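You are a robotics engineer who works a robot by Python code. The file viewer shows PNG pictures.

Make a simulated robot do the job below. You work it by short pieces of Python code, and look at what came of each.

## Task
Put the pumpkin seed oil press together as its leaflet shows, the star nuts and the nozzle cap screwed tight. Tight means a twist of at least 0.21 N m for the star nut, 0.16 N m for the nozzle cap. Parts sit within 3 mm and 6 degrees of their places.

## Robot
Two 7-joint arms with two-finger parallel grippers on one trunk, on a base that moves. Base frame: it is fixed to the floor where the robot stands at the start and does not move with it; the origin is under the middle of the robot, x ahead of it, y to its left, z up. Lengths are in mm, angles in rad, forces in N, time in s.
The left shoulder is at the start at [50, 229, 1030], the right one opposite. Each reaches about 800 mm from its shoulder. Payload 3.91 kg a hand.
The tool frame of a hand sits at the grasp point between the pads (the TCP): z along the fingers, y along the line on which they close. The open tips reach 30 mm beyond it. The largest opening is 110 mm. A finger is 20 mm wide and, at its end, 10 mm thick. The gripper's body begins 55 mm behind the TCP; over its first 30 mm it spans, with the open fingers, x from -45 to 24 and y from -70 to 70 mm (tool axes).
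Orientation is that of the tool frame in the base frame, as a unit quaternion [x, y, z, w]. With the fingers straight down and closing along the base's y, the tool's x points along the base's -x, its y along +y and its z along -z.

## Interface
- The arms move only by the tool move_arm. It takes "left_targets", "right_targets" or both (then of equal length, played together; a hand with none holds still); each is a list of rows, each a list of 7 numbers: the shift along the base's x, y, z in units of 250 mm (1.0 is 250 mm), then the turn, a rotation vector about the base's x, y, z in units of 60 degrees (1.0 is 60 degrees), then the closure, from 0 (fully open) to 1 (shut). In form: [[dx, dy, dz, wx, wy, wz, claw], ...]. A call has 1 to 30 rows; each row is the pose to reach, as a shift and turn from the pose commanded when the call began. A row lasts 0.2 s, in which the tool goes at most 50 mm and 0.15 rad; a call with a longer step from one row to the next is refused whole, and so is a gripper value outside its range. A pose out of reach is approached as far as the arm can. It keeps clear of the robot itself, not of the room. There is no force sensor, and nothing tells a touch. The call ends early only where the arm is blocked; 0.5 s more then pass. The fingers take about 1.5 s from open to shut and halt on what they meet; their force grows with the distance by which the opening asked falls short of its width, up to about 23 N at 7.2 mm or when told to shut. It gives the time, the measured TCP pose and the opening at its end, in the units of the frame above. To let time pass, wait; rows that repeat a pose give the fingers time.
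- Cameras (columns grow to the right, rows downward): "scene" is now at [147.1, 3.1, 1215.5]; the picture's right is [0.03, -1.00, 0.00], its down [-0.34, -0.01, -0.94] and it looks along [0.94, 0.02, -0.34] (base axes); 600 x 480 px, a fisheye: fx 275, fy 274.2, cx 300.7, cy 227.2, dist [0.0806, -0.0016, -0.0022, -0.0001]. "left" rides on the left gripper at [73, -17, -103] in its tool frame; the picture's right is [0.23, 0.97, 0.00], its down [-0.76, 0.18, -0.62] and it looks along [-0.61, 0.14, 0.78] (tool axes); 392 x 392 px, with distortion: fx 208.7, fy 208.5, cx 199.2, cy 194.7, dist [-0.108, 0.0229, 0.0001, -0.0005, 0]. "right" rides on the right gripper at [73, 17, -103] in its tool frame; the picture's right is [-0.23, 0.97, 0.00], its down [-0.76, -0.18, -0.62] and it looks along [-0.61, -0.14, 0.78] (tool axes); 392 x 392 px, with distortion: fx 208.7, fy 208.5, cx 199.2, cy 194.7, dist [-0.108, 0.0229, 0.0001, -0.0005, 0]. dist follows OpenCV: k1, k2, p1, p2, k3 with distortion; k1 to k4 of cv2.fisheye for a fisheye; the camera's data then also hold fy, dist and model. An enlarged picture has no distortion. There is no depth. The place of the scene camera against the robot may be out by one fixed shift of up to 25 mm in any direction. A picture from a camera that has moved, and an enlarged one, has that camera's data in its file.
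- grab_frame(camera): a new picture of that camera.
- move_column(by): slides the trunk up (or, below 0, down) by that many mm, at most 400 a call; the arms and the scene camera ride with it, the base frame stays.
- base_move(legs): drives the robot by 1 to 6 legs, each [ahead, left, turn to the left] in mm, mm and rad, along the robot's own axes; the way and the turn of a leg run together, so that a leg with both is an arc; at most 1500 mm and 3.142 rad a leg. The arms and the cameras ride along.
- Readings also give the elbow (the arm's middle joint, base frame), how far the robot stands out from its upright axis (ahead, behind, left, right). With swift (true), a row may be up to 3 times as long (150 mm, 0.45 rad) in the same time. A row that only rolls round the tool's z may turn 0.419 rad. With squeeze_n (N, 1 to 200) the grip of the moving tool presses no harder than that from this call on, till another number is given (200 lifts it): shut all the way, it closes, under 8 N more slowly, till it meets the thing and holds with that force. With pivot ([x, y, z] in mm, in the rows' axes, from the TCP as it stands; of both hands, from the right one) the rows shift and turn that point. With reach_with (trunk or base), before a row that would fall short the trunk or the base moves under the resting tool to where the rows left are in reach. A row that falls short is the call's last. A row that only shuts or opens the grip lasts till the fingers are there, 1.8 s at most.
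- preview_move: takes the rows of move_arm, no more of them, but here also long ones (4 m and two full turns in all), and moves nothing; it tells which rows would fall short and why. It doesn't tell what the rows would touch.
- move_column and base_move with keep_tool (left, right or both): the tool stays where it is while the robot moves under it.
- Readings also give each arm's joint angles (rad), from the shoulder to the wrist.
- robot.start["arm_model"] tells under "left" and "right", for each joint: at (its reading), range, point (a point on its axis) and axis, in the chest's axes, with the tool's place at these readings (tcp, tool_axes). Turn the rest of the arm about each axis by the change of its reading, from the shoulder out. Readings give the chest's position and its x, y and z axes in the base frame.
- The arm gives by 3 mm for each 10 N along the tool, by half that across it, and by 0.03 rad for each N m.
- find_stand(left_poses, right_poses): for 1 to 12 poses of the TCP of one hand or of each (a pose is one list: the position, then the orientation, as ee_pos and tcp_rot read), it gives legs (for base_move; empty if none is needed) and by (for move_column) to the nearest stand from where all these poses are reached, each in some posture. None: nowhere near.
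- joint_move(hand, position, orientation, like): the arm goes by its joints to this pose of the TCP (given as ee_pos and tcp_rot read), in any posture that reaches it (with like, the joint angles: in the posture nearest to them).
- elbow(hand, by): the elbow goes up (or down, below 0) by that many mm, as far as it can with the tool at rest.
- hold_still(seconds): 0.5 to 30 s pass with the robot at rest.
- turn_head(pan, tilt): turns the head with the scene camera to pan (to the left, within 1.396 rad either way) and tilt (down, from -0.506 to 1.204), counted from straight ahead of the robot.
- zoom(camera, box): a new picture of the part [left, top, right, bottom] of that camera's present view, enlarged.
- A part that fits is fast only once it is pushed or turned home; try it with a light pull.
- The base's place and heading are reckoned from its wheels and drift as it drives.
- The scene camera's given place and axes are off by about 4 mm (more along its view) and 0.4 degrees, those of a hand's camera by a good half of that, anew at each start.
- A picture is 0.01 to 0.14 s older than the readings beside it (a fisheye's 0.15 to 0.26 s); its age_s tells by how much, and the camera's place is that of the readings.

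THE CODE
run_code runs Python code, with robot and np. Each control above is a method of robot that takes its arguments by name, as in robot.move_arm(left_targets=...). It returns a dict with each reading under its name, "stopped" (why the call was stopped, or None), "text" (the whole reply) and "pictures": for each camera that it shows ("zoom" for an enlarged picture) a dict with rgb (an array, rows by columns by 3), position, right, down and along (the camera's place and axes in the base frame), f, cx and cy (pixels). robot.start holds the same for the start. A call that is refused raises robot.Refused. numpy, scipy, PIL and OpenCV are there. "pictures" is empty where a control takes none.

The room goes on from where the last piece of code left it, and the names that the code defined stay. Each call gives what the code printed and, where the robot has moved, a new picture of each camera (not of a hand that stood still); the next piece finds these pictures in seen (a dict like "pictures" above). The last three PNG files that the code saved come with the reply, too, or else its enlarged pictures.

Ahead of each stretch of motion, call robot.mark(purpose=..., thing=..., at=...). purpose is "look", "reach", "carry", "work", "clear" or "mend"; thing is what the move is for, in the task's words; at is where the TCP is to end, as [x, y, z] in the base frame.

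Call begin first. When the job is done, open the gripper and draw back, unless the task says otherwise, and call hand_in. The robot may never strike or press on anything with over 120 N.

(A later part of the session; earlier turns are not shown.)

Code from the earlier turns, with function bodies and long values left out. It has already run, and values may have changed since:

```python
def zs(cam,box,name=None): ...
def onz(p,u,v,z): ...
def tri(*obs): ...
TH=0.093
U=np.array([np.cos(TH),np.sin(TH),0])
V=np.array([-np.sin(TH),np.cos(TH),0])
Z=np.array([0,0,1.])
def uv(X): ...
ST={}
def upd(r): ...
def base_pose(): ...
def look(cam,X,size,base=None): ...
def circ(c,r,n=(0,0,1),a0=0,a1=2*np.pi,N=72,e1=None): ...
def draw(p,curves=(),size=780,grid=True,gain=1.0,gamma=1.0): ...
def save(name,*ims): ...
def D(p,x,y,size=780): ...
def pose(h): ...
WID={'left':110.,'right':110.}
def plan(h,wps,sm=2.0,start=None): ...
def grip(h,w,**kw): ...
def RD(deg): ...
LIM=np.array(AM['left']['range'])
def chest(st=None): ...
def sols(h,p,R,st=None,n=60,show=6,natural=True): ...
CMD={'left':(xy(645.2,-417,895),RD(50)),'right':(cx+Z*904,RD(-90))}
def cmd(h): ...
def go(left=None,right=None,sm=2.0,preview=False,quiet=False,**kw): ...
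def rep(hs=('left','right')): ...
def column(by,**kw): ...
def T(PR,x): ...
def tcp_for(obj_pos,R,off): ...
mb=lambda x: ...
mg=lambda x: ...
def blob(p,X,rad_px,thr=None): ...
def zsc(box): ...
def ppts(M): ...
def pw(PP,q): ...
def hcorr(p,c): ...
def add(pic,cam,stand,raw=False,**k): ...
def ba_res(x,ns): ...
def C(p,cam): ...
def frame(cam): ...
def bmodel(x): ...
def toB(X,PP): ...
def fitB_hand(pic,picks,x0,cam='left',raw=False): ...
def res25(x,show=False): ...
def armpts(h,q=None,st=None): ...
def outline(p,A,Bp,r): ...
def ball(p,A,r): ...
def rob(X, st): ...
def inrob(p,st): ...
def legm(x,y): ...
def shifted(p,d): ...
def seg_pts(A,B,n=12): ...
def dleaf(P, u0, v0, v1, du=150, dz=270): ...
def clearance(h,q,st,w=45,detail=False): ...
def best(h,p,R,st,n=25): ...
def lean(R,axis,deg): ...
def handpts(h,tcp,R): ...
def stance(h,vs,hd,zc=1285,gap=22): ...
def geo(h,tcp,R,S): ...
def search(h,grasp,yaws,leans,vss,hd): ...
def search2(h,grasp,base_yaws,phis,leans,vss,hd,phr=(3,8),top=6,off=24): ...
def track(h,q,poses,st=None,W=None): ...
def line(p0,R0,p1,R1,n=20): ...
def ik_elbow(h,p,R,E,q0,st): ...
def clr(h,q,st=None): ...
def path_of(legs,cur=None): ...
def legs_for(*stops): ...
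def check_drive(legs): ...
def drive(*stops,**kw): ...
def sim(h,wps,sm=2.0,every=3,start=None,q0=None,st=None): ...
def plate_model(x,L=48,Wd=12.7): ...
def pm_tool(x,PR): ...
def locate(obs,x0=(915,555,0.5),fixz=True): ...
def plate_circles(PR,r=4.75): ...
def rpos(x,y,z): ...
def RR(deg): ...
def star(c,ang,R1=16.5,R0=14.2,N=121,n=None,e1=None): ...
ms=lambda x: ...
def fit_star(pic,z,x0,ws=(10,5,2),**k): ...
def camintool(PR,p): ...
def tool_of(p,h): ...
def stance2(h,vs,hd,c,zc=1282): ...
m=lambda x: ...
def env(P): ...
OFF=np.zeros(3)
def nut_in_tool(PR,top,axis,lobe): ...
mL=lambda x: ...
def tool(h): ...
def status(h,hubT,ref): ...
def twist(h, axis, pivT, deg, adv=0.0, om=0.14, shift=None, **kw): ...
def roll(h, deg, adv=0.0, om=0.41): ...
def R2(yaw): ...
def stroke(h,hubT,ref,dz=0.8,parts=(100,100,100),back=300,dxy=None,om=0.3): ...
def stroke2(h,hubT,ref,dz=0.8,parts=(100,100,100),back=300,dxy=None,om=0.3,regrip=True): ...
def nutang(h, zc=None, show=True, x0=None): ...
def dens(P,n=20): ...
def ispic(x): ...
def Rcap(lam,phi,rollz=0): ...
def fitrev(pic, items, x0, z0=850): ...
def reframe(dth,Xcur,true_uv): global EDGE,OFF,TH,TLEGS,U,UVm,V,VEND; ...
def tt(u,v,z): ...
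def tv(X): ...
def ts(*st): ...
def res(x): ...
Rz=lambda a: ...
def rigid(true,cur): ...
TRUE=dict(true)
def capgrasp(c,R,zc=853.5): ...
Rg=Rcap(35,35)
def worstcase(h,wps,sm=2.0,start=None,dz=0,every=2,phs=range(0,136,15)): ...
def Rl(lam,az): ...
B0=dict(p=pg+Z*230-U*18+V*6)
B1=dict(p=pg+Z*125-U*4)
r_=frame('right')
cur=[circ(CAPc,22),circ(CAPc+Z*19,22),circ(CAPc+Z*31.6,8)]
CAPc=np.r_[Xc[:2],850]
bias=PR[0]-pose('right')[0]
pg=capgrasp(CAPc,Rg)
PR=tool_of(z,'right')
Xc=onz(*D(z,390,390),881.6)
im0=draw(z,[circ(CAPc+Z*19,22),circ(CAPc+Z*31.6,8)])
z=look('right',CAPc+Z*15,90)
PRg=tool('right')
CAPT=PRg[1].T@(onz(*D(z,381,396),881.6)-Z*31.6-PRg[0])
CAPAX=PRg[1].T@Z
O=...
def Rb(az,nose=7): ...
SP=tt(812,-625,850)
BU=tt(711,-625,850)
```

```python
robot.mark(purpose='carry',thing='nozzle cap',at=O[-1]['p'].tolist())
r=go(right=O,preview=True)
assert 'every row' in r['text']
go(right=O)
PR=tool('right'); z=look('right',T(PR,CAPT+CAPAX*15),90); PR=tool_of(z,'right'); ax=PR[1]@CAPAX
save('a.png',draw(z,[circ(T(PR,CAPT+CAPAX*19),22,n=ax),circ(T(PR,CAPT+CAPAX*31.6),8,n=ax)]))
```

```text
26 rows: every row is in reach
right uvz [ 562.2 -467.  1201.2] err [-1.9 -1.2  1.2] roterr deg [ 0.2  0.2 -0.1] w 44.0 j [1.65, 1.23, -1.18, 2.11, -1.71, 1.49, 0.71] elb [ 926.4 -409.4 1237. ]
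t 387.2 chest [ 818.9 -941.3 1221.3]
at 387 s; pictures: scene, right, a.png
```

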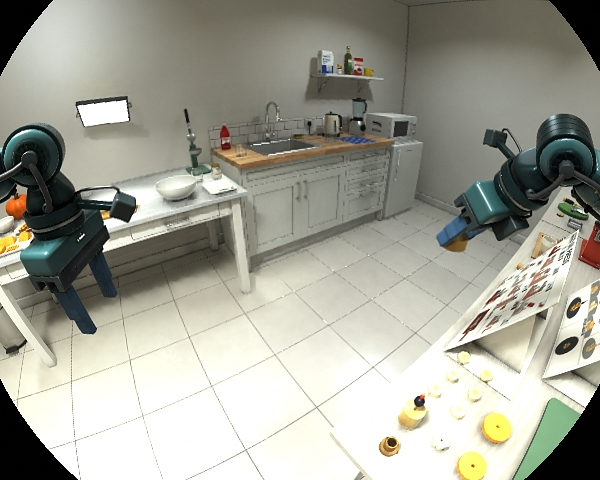

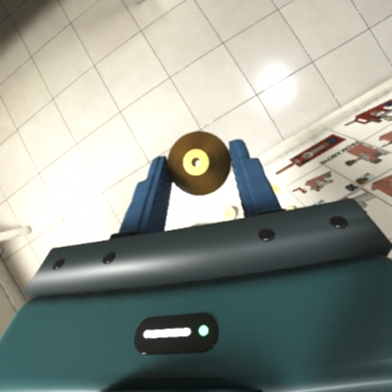

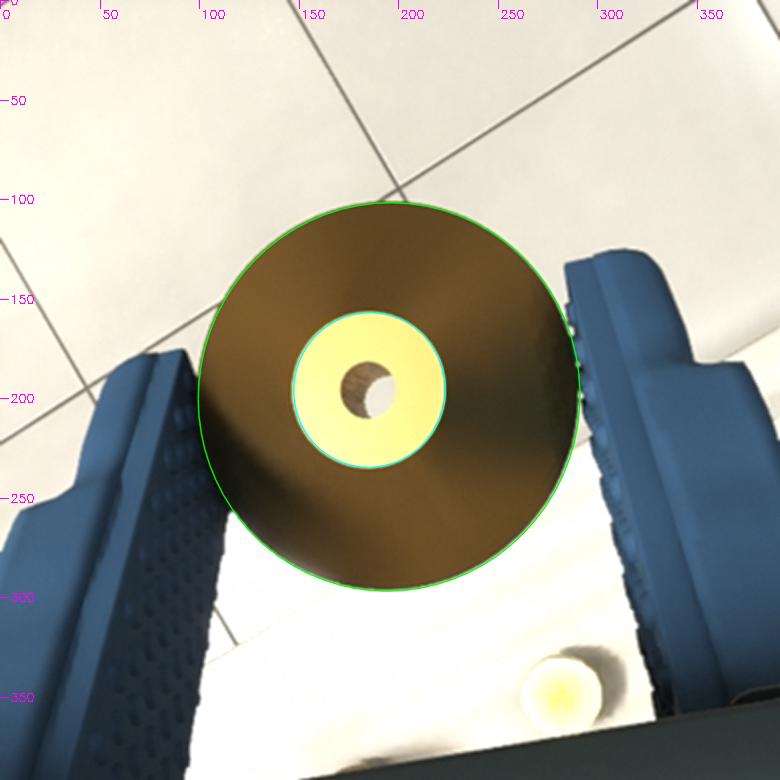

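```python
def relpose(h,st):
    c,Rc=chest(); c2,Rc2=chest(st); p_,R_=cmd(h); return c2+Rc2@Rc.T@(p_-c),Rc2@Rc.T@R_
def simj(h,wps,st,start=None,q0=None,every=3,sm=2.0):
    org,rows=plan(h,wps,sm,start=relpose(h,st) if start is None else start); q=np.array(ST[h+'_joint angles'] if q0 is None else q0); mj=0; lim=9
    for i,(p_,R_,w) in enumerate(rows):
        q2=track(h,q,[(p_,R_.as_matrix())],st); mj=max(mj,np.abs(q2-q).max()); q=q2; lim=min(lim,np.minimum(q-LIM[:,0],LIM[:,1]-q).min())
        if every and(i%every==0 or i==len(rows)-1): pts=armpts(h,q,st)[0]; print(i,tv(p_).round(),np.round(q,2).tolist(),'elb',tv(pts[3]).round(),'wr',tv(pts[5]).round())
    print('rows',len(rows),'max step',round(mj,2),'min margin',round(lim,2),'end',np.round(q,2).tolist()); return q,(rows[-1][0],rows[-1][1].as_matrix())
for (bu,bv,hd,zc) in[(300,-700,0,1220),(300,-700,0,1120),(300,-760,0,1120)]:
    st=(bu+OFF[0],bv+OFF[1],hd,zc); print(bu,bv,hd,zc)
    R1=Rl(35,45); ps=capgrasp(SP,R1); R3=Rb(90)
    q,e=simj('right',[dict(p=ps+Z*70,R=R1),dict(p=ps)],st,every=0)
    q,e=simj('right',[dict(p=ps-R1[:,2]*50+Z*10),dict(p=BU+Z*70-V*110,R=Rb(90,25)),dict(p=BU+Z*15-R3[:,2]*70,R=R3),dict(p=BU+Z*13-R3[:,2]*22)],st,start=e,q0=q,every=3)
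    q,e=simj('left',[dict(p=SP+Z*120,R=RD(90)),dict(p=SP+Z*33)],st,every=0)
```

```text
300 -700 0 1220
rows 14 max step 0.11 min margin 0.36 end [1.15, 0.26, -1.61, 1.52, -2.34, 0.89, 0.67]
0 [ 799. -638.  893.] [1.16, 0.28, -1.6, 1.56, -2.33, 0.92, 0.68] elb [ 628. -996. 1100.] wr [ 722. -715. 1049.]
3 [ 767. -672.  932.] [1.19, 0.51, -1.59, 1.82, -2.26, 0.78, 0.53] elb [  610. -1063.  1115.] wr [ 698. -778. 1074.]
6 [ 736. -707.  925.] [1.26, 0.71, -1.79, 1.84, -1.62, 0.3, -0.3] elb [  585. -1116.  1139.] wr [ 699. -858. 1035.]
9 [ 712. -724.  908.] [0.84, 0.75, -1.39, 1.68, -0.83, 0.59, -1.5] elb [  531. -1126.  1062.] wr [ 710. -902.  974.]
12 [ 711. -657.  867.] [0.6, 0.47, -1.21, 1.38, -0.66, 0.71, -1.87] elb [  517. -1053.   989.] wr [ 711. -846.  890.]
13 [ 711. -647.  866.] [0.61, 0.44, -1.21, 1.36, -0.66, 0.69, -1.87] elb [  520. -1045.   987.] wr [ 711. -835.  889.]
rows 14 max step 0.63 min margin 0.53 end [0.61, 0.44, -1.21, 1.36, -0.66, 0.69, -1.87]
rows 11 max step 0.12 min margin 0.36 end [1.53, 0.28, -2.0, 1.31, -1.49, 1.14, -0.55]
300 -700 0 1120
rows 13 max step 0.11 min margin 0.38 end [1.32, 0.3, -1.52, 1.66, -2.17, 1.06, 0.67]
0 [ 799. -638.  893.] [1.33, 0.31, -1.52, 1.69, -2.16, 1.08, 0.68] elb [  643. -1005.  1050.] wr [ 722. -715. 1049.]
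3 [ 767. -672.  932.] [1.34, 0.53, -1.45, 1.92, -2.06, 0.97, 0.51] elb [  620. -1068.  1058.] wr [ 698. -778. 1074.]
6 [ 736. -707.  925.] [1.23, 0.77, -1.45, 1.99, -1.66, 0.62, -0.16] elb [  574. -1130.  1043.] wr [ 699. -858. 1035.]
9 [ 712. -724.  908.] [0.94, 0.83, -1.26, 1.89, -1.02, 0.64, -1.1] elb [  534. -1144.   993.] wr [ 711. -902.  974.]
12 [ 711. -657.  867.] [0.69, 0.58, -1.15, 1.69, -0.86, 0.61, -1.48] elb [  528. -1083.   918.] wr [ 711. -846.  890.]
13 [ 711. -647.  866.] [0.7, 0.55, -1.16, 1.67, -0.87, 0.59, -1.47] elb [  532. -1076.   916.] wr [ 711. -835.  889.]
rows 14 max step 0.36 min margin 0.53 end [0.7, 0.55, -1.16, 1.67, -0.87, 0.59, -1.47]
rows 10 max step 0.12 min margin 0.36 end [1.71, 0.33, -1.94, 1.42, -1.38, 1.28, -0.54]
300 -760 0 1120
rows 14 max step 0.11 min margin 0.38 end [1.34, 0.11, -1.55, 1.5, -2.18, 1.06, 0.71]
0 [ 799. -638.  893.] [1.35, 0.12, -1.54, 1.53, -2.17, 1.08, 0.72] elb [  653. -1008.  1054.] wr [ 722. -715. 1049.]
3 [ 767. -672.  932.] [1.36, 0.34, -1.48, 1.8, -2.11, 0.99, 0.6] elb [  643. -1074.  1059.] wr [ 698. -778. 1074.]
6 [ 736. -707.  925.] [1.27, 0.59, -1.49, 1.92, -1.83, 0.62, 0.05] elb [  607. -1144.  1040.] wr [ 699. -858. 1035.]
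9 [ 712. -724.  908.] [1.01, 0.67, -1.35, 1.85, -1.17, 0.54, -0.93] elb [  569. -1166.   988.] wr [ 711. -902.  974.]
12 [ 711. -657.  867.] [0.72, 0.42, -1.19, 1.61, -0.98, 0.54, -1.38] elb [  548. -1098.   906.] wr [ 711. -846.  890.]
13 [ 711. -647.  866.] [0.73, 0.39, -1.2, 1.59, -0.99, 0.53, -1.38] elb [  551. -1089.   905.] wr [ 711. -835.  889.]
rows 14 max step 0.36 min margin 0.53 end [0.73, 0.39, -1.2, 1.59, -0.99, 0.53, -1.38]
rows 9 max step 0.11 min margin 0.36 end [1.72, 0.49, -1.95, 1.5, -1.41, 1.28, -0.61]
at 387 s; pictures: none, as the robot has not moved
```

```python
stops=ts((740,-1060,145),(500,-1100,95),(300,-960,35),(290,-700,0))
w=check_drive(legs_for(*stops)); print(np.round(legs_for(*stops),2).tolist())
assert min(w.values())>15
robot.mark(purpose='carry',thing='nozzle cap',at=capgrasp(SP,Rl(35,45)).tolist())
drive(*stops)
upd(robot.turn_head(pan=0,tilt=0.6))
print('base',tv(np.r_[base_pose()[:2],0]),np.degrees(base_pose()[2]-TH))
p=frame('scene'); pc=C(p,'scene'); l_=frame('left')
edge=dens(np.array([tt(617,-300,850),tt(617,-684,850),tt(1239,-684,850),tt(1239,-200,850)]))
cur=[edge,circ(BU,16.8),circ(SP,22)]
save('a.png',draw(pc,cur,size=1000),draw(l_,cur))
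```

```text
clearances {'thigh': 43, 'tleg': 58, 'left': 128, 'lefttip': 133, 'right': 130, 'righttip': 209}
[[34.39, 197.37, -0.09], [88.13, 235.24, -0.87], [44.36, 251.78, -1.05], [69.73, 254.92, -0.61]]
base [ 251.  -730.3] -3.0
base [ 306.9 -704.2    0. ] -3.0281126614607525
at 398 s; pictures: scene, right, left, a.png
```

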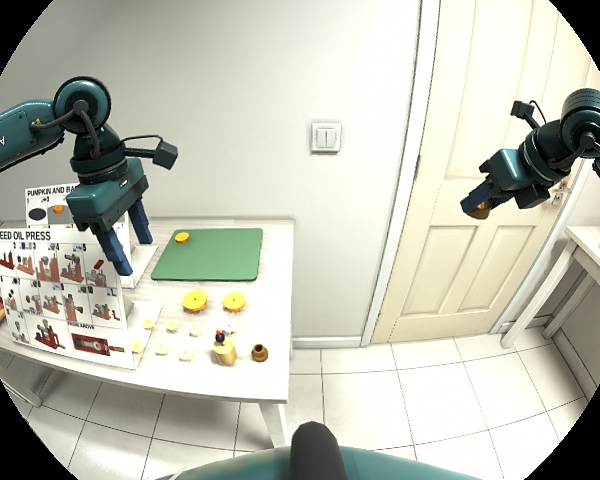

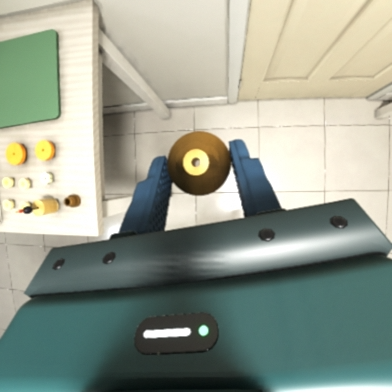

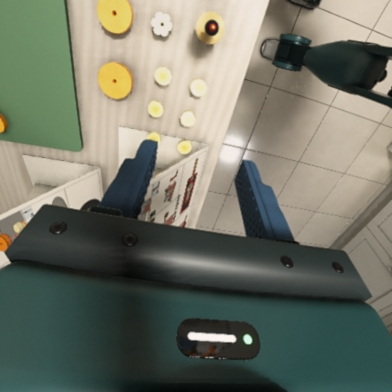

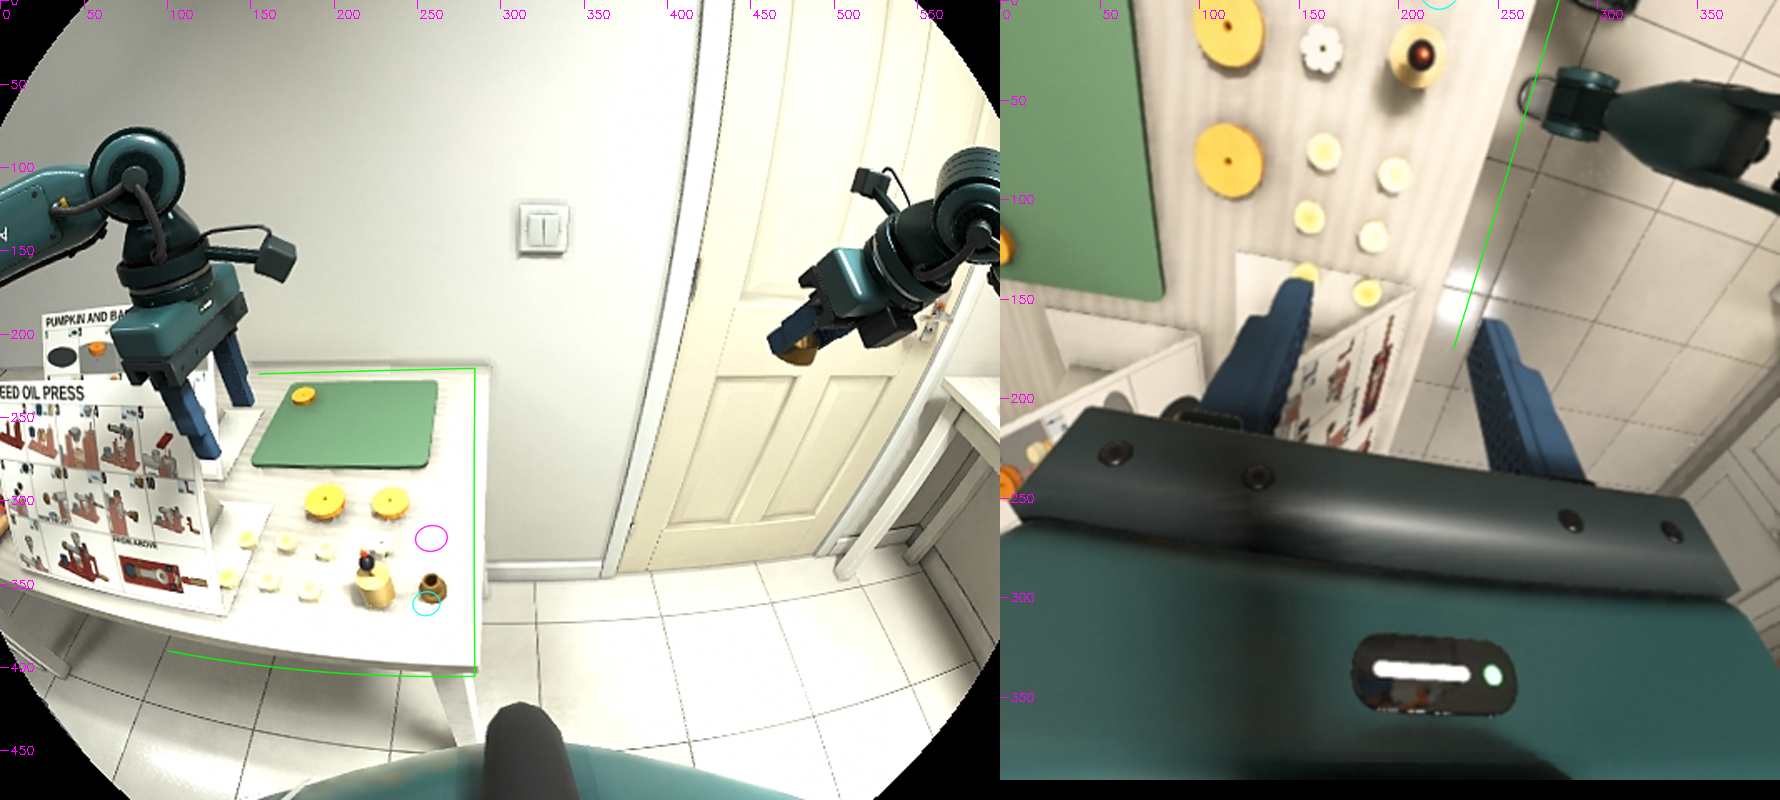

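```python
zs2=zsc([175,280,305,410]); zr2=zs('right',[0,130,110,240]); zl2=zs('left',[85,0,245,160])
save('a.png',draw(zs2,gamma=1.5),draw(zr2,gamma=1.5)); save('b.png',draw(zl2,gamma=1.3))
```

```text
at 398 s; pictures: a.png, b.png
```

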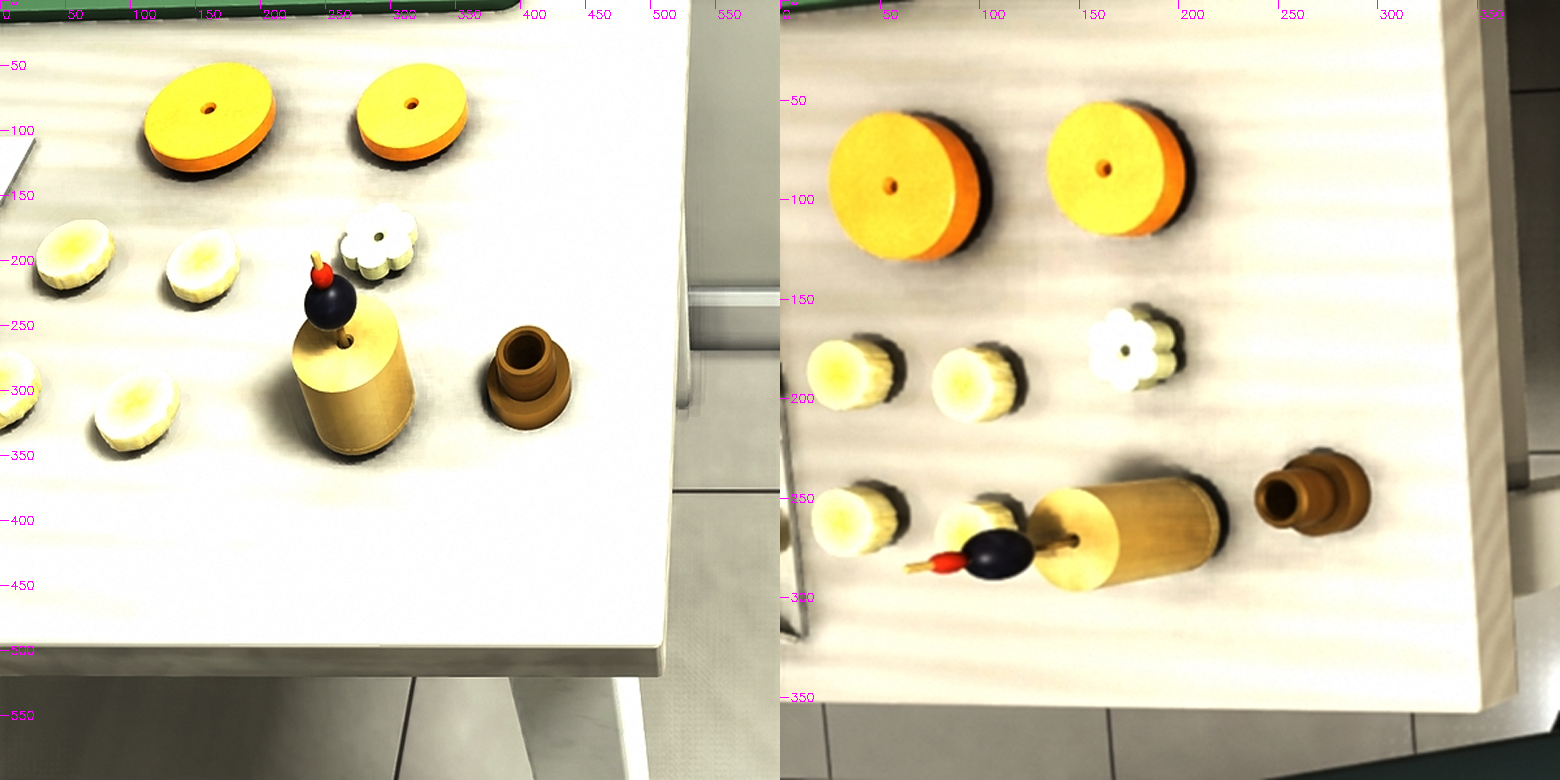

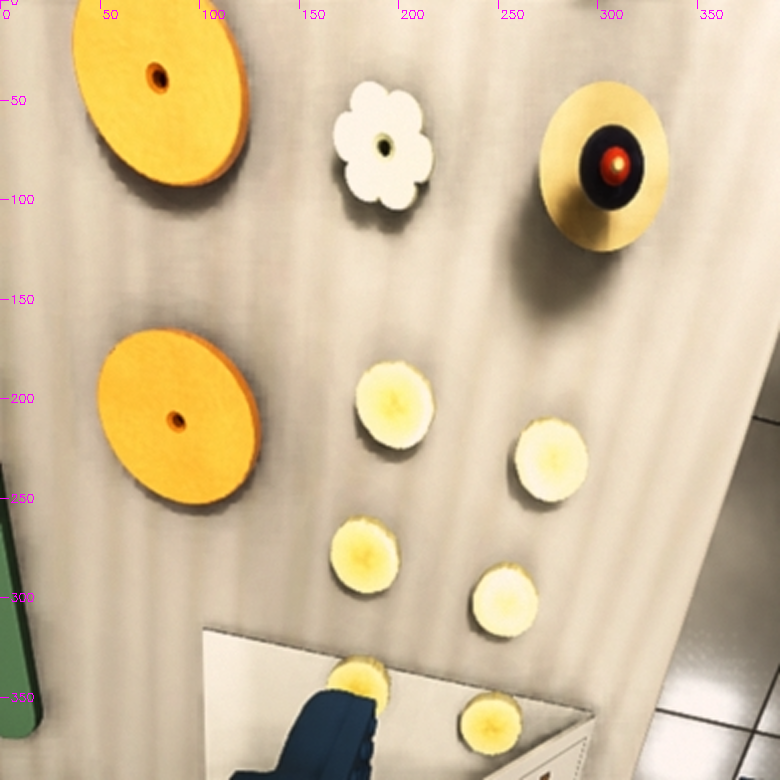

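```python
s2c=C(zs2,'scene')
pk2=dict(slice1=((208,108),(110,186),(176,420)),slice2=((412,104),(323,168),(157,77)),flower=((379,236),(345,351),(384,146)),skew=((315,254),(127,568),(618,164)),bush=((524,350),(497,498),None),FR=((662,645),(700,712),None))
X_={}
for n,(a,b,c_) in pk2.items():
    ob=[D(s2c,*a),D(zr2,*b)]+([D(zl2,*c_)] if c_ else []); X,e=tri(*ob); X_[n]=X; print(n,tv(X),e, tv(tri(*ob[1:])[0]) if c_ else '')
E1=onz(*D(s2c,689,5),850); E2=onz(*D(s2c,5,643),850); print('edges',tv(E1),tv(E2),tv(onz(*D(s2c,662,645),850)),'| right cam',tv(onz(*D(zr2,657,5),850)),tv(onz(*D(zr2,700,712),850)),tv(onz(*D(zr2,5,703),850)))
true={n:TRUE[n] for n in('slice1','slice2','flower','bush')}; true['FR']=np.array([617,-684,850]); cur_={n:tv(X_[n]) for n in true}
dth,Am,Bm=rigid(true,cur_)
```

```text
slice1 [ 864.8 -467.9  871. ] [2.4, 1.4, 3.3] [ 864.6 -470.7  873.6]
slice2 [ 862.8 -567.9  871.7] [2.1, 1.2, 2.8] [ 862.8 -569.6  873.6]
flower [ 790.  -564.4  868.2] [1.9, 1.6, 2.6] [ 790.2 -566.   869.4]
skew [ 715.4 -569.4  963.9] [1.6, 1.5, 2.2] [ 715.7 -570.7  964.4]
bush [ 725.6 -634.5  878.6] [0.7, 0.7] 
FR [ 629.3 -690.1  847.8] [1.0, 1.0] 
edges [ 944.  -704.3  850. ] [ 640.  -453.7  850. ] [ 629.3 -689.5  850. ] | right cam [ 917.5 -705.1  850. ] [ 629.2 -692.5  850. ] [ 645.  -354.4  850. ]
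rot -3.3 shift [ 14.6 -16.9] {'slice1': [-4.3, -4.1], 'slice2': [-3.3, -2.3], 'flower': [0.1, -0.6], 'bush': [3.3, 4.6], 'FR': [4.2, 2.4]}
at 398 s; pictures: none, as the robot has not moved
```

```python
reframe(-2.65,tt(629.3,-690.5,850),(617,-684))
BU=np.r_[X_['bush'][:2],850]; SP=tt(815,-627,850); print('bush',tv(BU),'base',tv(np.r_[base_pose()[:2],0]),np.degrees(base_pose()[2]-TH))
R1=Rl(35,45); ps=capgrasp(SP,R1)
robot.mark(purpose='carry',thing='nozzle cap',at=ps.tolist())
column(-90)
print(tv(pose('left')[0]),clr('left',ST['left_joint angles']))
W=[dict(p=ps+Z*75,R=R1),dict(p=ps+Z*12,v=25),dict(p=ps-Z*0.5,v=7)]
sim('right',W,every=0)
go(right=W)
z=look('right',SP+Z*15,110); PR=tool_of(z,'right'); ax=PR[1]@CAPAX; print('cap base',tv(T(PR,CAPT)))
zs3=look('scene',SP+Z*15,100); zs3['hd']=base_pose()[2]
save('a.png',draw(z,[circ(T(PR,CAPT+CAPAX*19),22,n=ax),circ(T(PR,CAPT+CAPAX*31.6),8,n=ax)]),draw(zs3,gamma=1.3))
```

```text
TH 0.1025993108859688 OFF [-11.1  -5.1   0. ]
bush [ 710.6 -623.6  850. ] base [ 295.6 -712.6    0. ] -0.37811266146075206
[ 693.2 -470.2 1074.9] {'fore': 170, 'upper': 246, 'hand': 91}
worst {'fore': 156, 'upper': 148, 'hand': 60, 'tip': 9, 'lim': 0.39, 'err': -0.0}
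right uvz [ 794.  -640.9  885.1] err [-0.6  0.5  1.8] roterr deg [ 0.1 -0.1  0.1] w 44.0 j [1.31, 0.25, -1.53, 1.59, -2.18, 1.04, 0.64] elb [  628.2 -1006.2  1047.8]
t 403.5 chest [ 283.  -716.9 1128. ]
cap base [ 816.  -625.8  851.4]
at 403 s; pictures: scene, right, left, a.png
```

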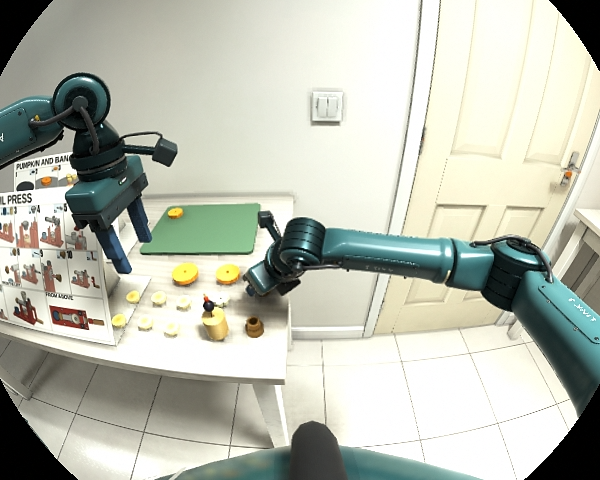

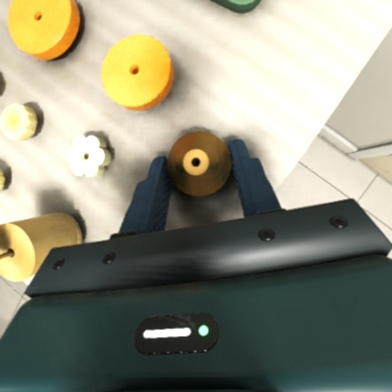

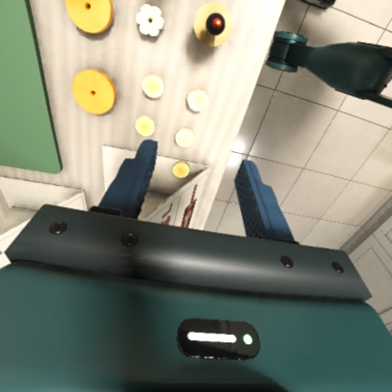

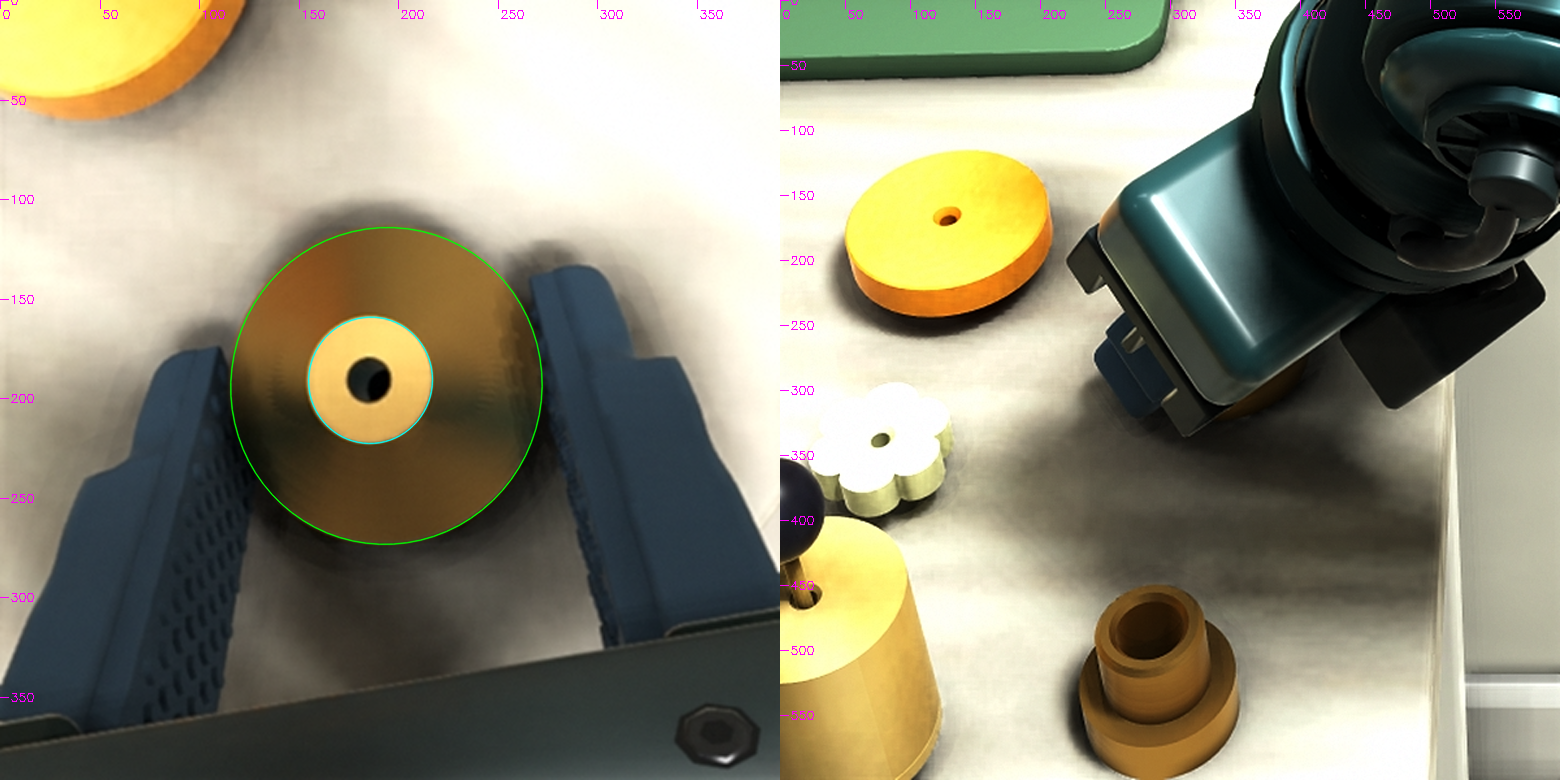

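```python
CAPc=T(PR,CAPT); CAPc[2]=850
R3=Rb(90,7)
def bushgrasp(c,R,zc=852,over=8):
    d=R[:,2]-Z*R[2,2]; d/=np.linalg.norm(d)
    corner=np.r_[c[:2],zc]+d*over; return corner+R[:,0]*10-R[:,2]*30
pb=bushgrasp(BU,R3); print(tv(pb))
Wr=[dict(w=58,t=2),dict(p=ps-R1[:,2]*45+Z*15),dict(p=pb+Z*62-V*85,R=Rb(90,27),w=54),dict(p=pb+Z*12-R3[:,2]*50,R=R3)]
Wl=[dict(t=5),dict(p=CAPc+Z*195-U*20+V*25,R=RD(90),w=62),dict(p=CAPc+Z*100,v=30)]
sim('right',Wr,every=0); sim('left',Wl,every=0)
robot.mark(purpose='reach',thing='nozzle cap and bush',at=(CAPc+Z*33).tolist())
go(right=Wr,left=Wl)
zl=look('left',CAPc+Z*15,110); zr=look('right',BU+Z*15,80)
cb=BU
save('a.png',draw(zl,[circ(CAPc,22),circ(CAPc+Z*19,22),circ(CAPc+Z*31.6,8)]),draw(zr,[circ(cb,16.8),circ(cb+Z*10.9,16.8),circ(cb+Z*30,11)]))
```

```text
[ 710.6 -644.2  865.6]
worst {'fore': 24, 'upper': 144, 'hand': -4, 'tip': 9, 'lim': 0.58, 'err': -0.0}
worst {'fore': 115, 'upper': 118, 'hand': 91, 'tip': 70, 'lim': 0.34, 'err': -0.0}
left uvz [ 804.4 -630.7  950.7] err [-0.5  0.2  0.7] roterr deg [0.2 0.2 0.1] w 62.3 j [1.78, 0.37, -1.87, 1.4, -1.34, 1.4, -0.58] elb [ 624.7 -397.4 1188.5]
right uvz [ 698.2 -699.9  882.9] err [-1.3 -1.  -0.8] roterr deg [-0.  0. -0.] w 54.6 j [0.64, 0.61, -1.06, 1.69, -0.89, 0.69, -1.46] elb [  496.7 -1109.7   926.2]
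t 407.6 chest [ 281.9 -717.4 1133.4]
at 408 s; pictures: scene, right, left, a.png
```

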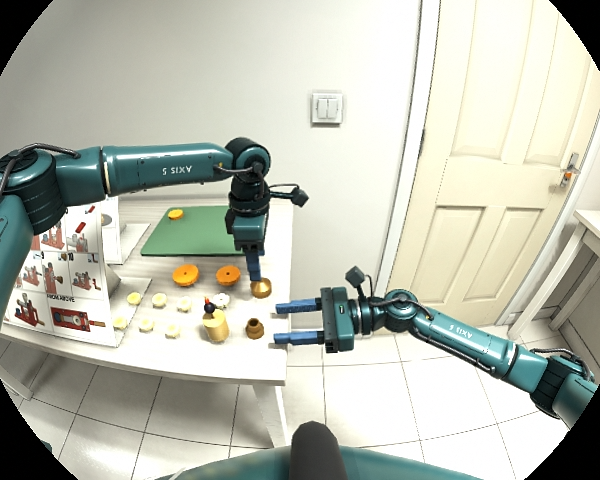

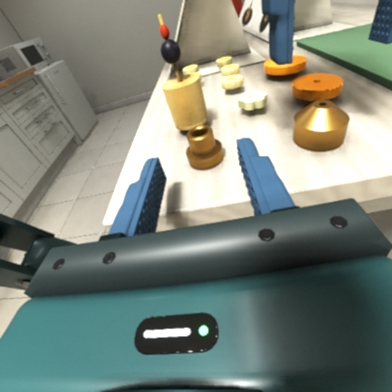

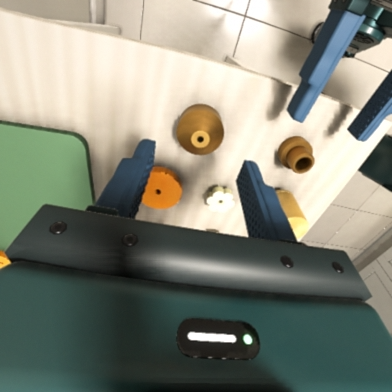

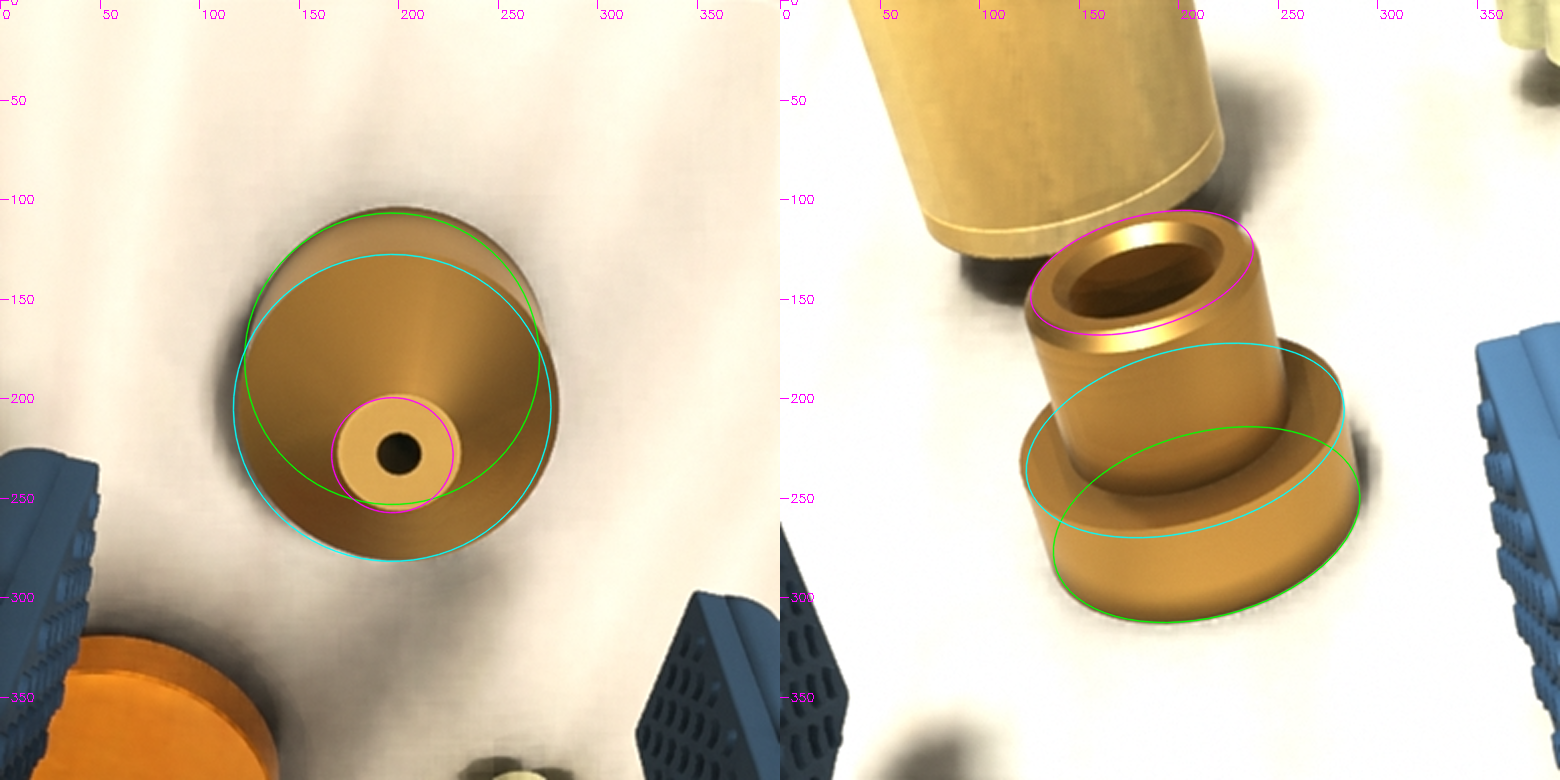

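```python
zl_b=look('left',BU+Z*15,80); zr_c=look('right',CAPc+Z*15,90)
save('a.png',draw(zl_b,[circ(cb,16.8),circ(cb+Z*12,16.8),circ(cb+Z*30,10)]),draw(zr_c,[circ(CAPc,22),circ(CAPc+Z*19,22),circ(CAPc+Z*31.6,8)]))
```

```text
at 408 s; pictures: a.png
```

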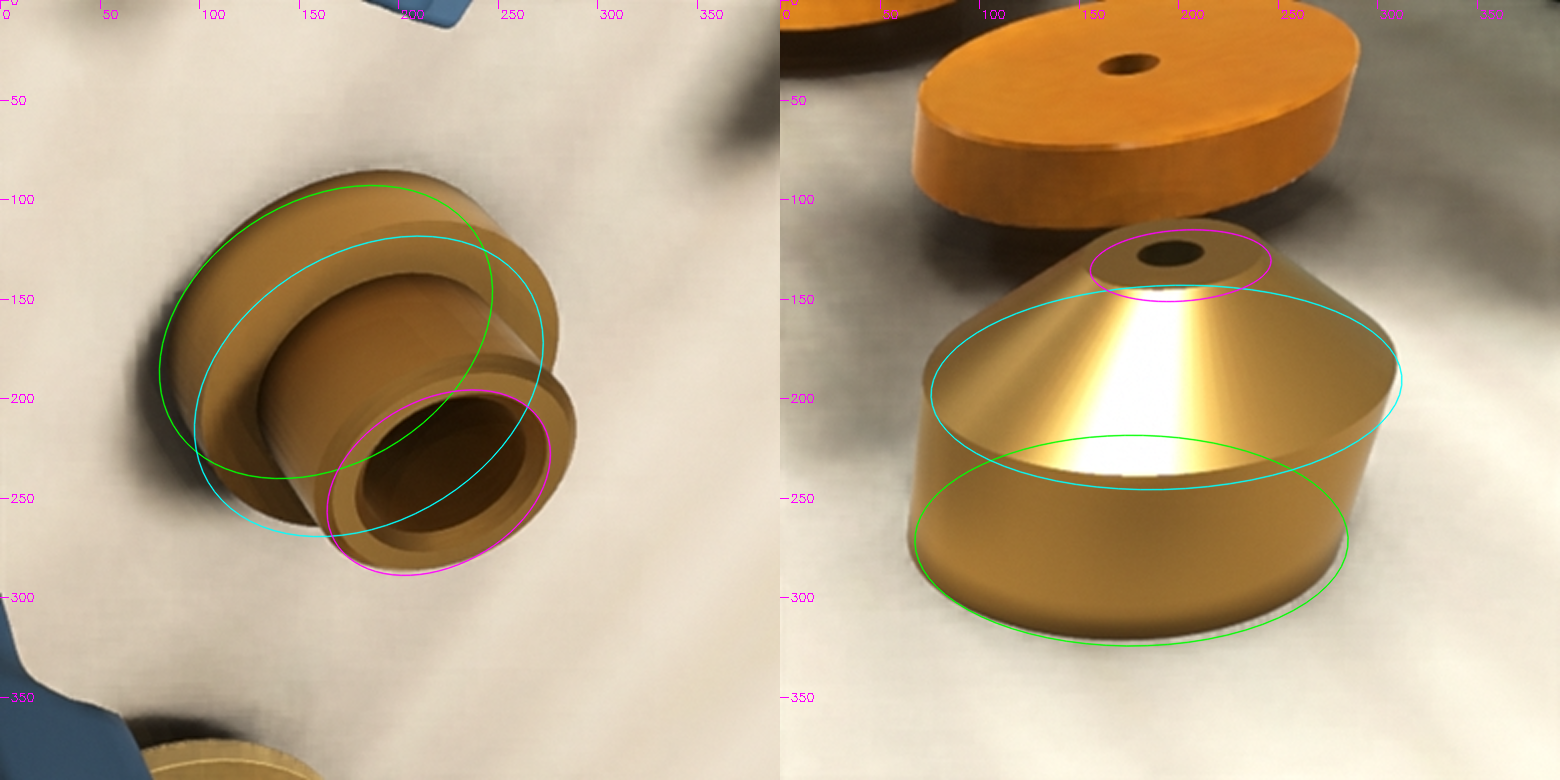

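```python
Xb,e=tri(D(zl_b,448,470),D(zr,360,271)); print('bush top',tv(Xb),e)
Xk,e=tri(D(zl,399,453),D(zr_c,390,253)); print('cap tip',tv(Xk),e)
print('left only',tv(onz(*D(zl,399,453),882)),'right only bush',tv(onz(*D(zr,360,271),880)))
for h,z_ in(('left',zl),('right',zr)): print(h,'tool_of-cmd',uv(tool_of(z_,h)[0]-cmd(h)[0]).round(1),'reading-cmd',uv(pose(h)[0]-cmd(h)[0]).round(1))
```

```text
bush top [ 710.9 -625.6  880.8] [0.2, 0.2]
cap tip [ 815.  -626.8  883.2] [0.5, 0.5]
left only [ 815.2 -626.7  882. ] right only bush [ 710.6 -623.8  880. ]
left tool_of-cmd [ 0.8 -0.2  2.2] reading-cmd [-0.5  0.2  0.7]
right tool_of-cmd [-1.5 -1.4 -0.7] reading-cmd [-1.3 -1.  -0.8]
at 408 s; pictures: none, as the robot has not moved
```

```python
BU=tt(710.9,-625.3,850.8); CAPc=tt(815.1,-626.7,850.8)
pb=bushgrasp(BU,R3,zc=853.6)+1.3*U+1.0*V; pcap=np.r_[CAPc[:2],882.3]
go(left=[dict(p=pcap+Z*30,w=58,v=25),dict(p=pcap,v=14)],right=[dict(p=pb-R3[:,2]*22+Z*2,w=48,v=18),dict(p=pb,v=10)],sm=1)
zl=look('left',CAPc+Z*15,90); zr=look('right',BU+Z*15,70); zs3=look('scene',BU+Z*15,80); zs3['hd']=base_pose()[2]
cb=BU
save('a.png',draw(zl,[circ(CAPc,22),circ(CAPc+Z*19,22),circ(CAPc+Z*32,8)]),draw(zr,[circ(cb,16.8),circ(cb+Z*12,16.8),circ(cb+Z*30,10)]))
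save('b.png',draw(zs3,gamma=1.2))
for h,z_ in(('left',zl),('right',zr)):
    PR=tool_of(z_,h); X=CAPc if h=='left' else BU; print(h,'part base in tool',(PR[1].T@(X-PR[0])).round(1))
```

```text
left uvz [ 804.9 -630.8  882.7] err [0.9 1.  0.4] roterr deg [0.3 0.1 0.3] w 58.0 j [1.69, 0.35, -1.94, 1.39, -1.39, 1.27, -0.57] elb [ 630.5 -400.6 1158.3]
right uvz [ 699.7 -650.8  866.1] err [-1.4 -0.8 -1.1] roterr deg [-0.1  0.1  0. ] w 47.6 j [0.66, 0.48, -1.12, 1.61, -0.95, 0.63, -1.45] elb [  515.4 -1073.2   912.8]
t 409.1 chest [ 283.4 -718.2 1129.8]
left part base in tool [ 0.6  1.7 32.4]
right part base in tool [-13.3  -0.5  23.3]
at 409 s; pictures: scene, right, left, a.png, b.png
```

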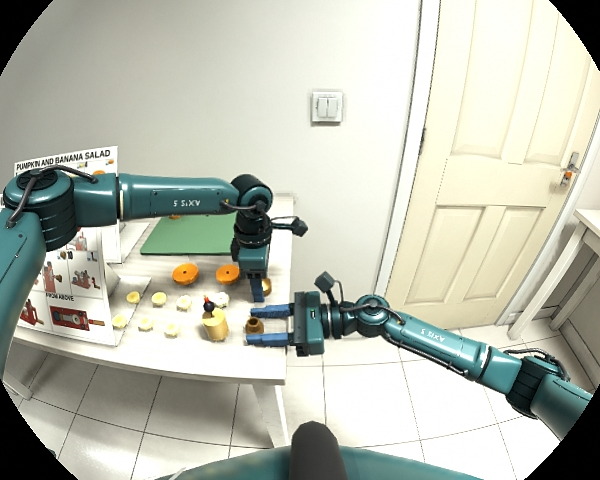

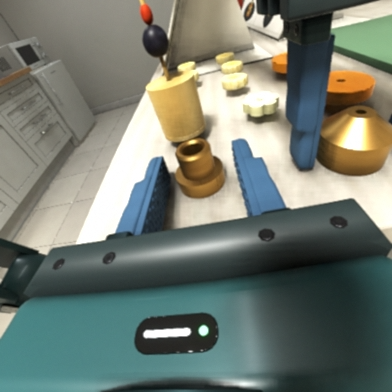

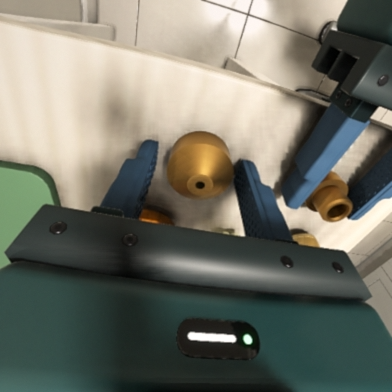

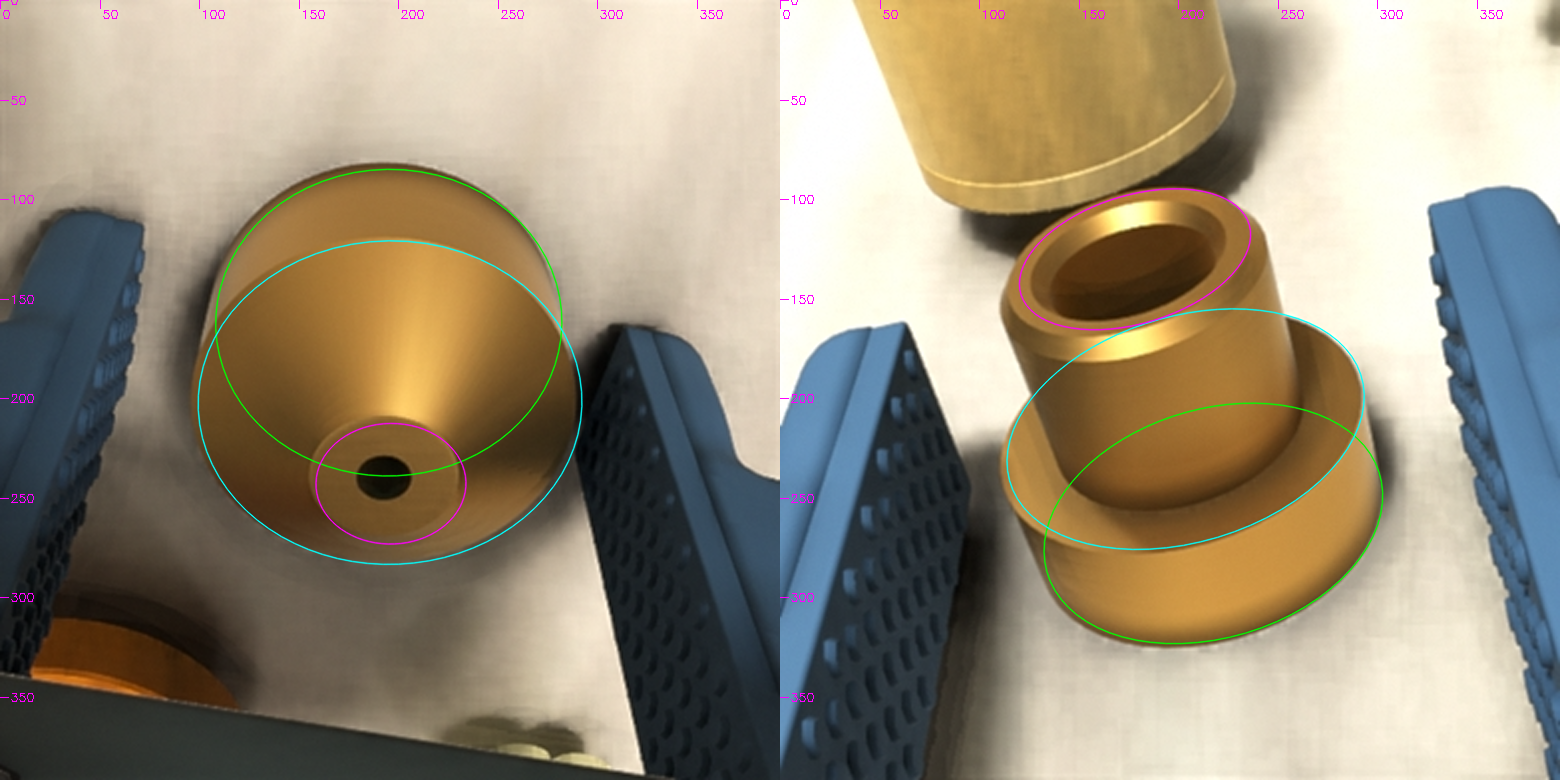

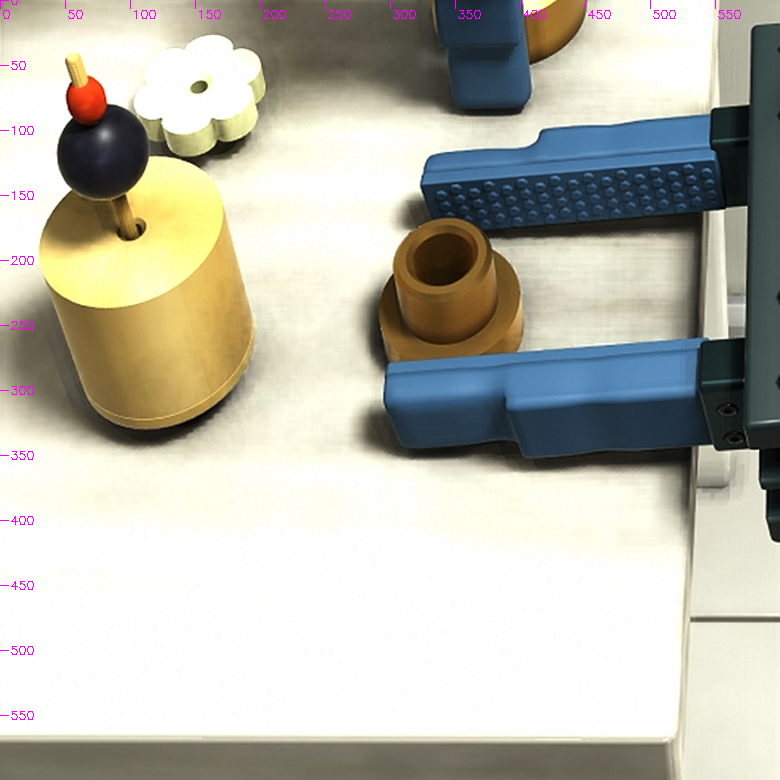

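```python
d=-0.8*V/250
r=upd(robot.move_arm(left_targets=[[*d,0,0,0,1-52/110],[*d,0,0,0,1]],right_targets=[[0,0,0,0,0,0,1-42/110],[0,0,0,0,0,0,1]])); WID['left']=WID['right']=0; CMD['left']=(CMD['left'][0]-0.8*V,CMD['left'][1])
rep()
zl=look('left',CAPc+Z*15,90); zr=look('right',BU+Z*15,70)
save('a.png',draw(zl,[circ(CAPc,22),circ(CAPc+Z*19,22),circ(CAPc+Z*32,8)]),draw(zr,[circ(cb,16.8),circ(cb+Z*12,16.8),circ(cb+Z*30,10)]))
```

```text
left uvz [ 805.2 -632.   883.1] err [1.2 0.6 0.8] roterr deg [0.2 0.1 0.3] w 42.5 j [1.69, 0.35, -1.94, 1.39, -1.39, 1.27, -0.57] elb [ 630.5 -400.6 1158.3]
right uvz [ 699.6 -650.8  866.6] err [-1.5 -0.8 -0.6] roterr deg [ 0.   0.1 -0.1] w 33.3 j [0.67, 0.48, -1.12, 1.61, -0.95, 0.63, -1.44] elb [  515.4 -1073.2   912.8]
t 410.5 chest [ 283.4 -718.3 1129.8]
at 411 s; pictures: scene, right, left, a.png
```

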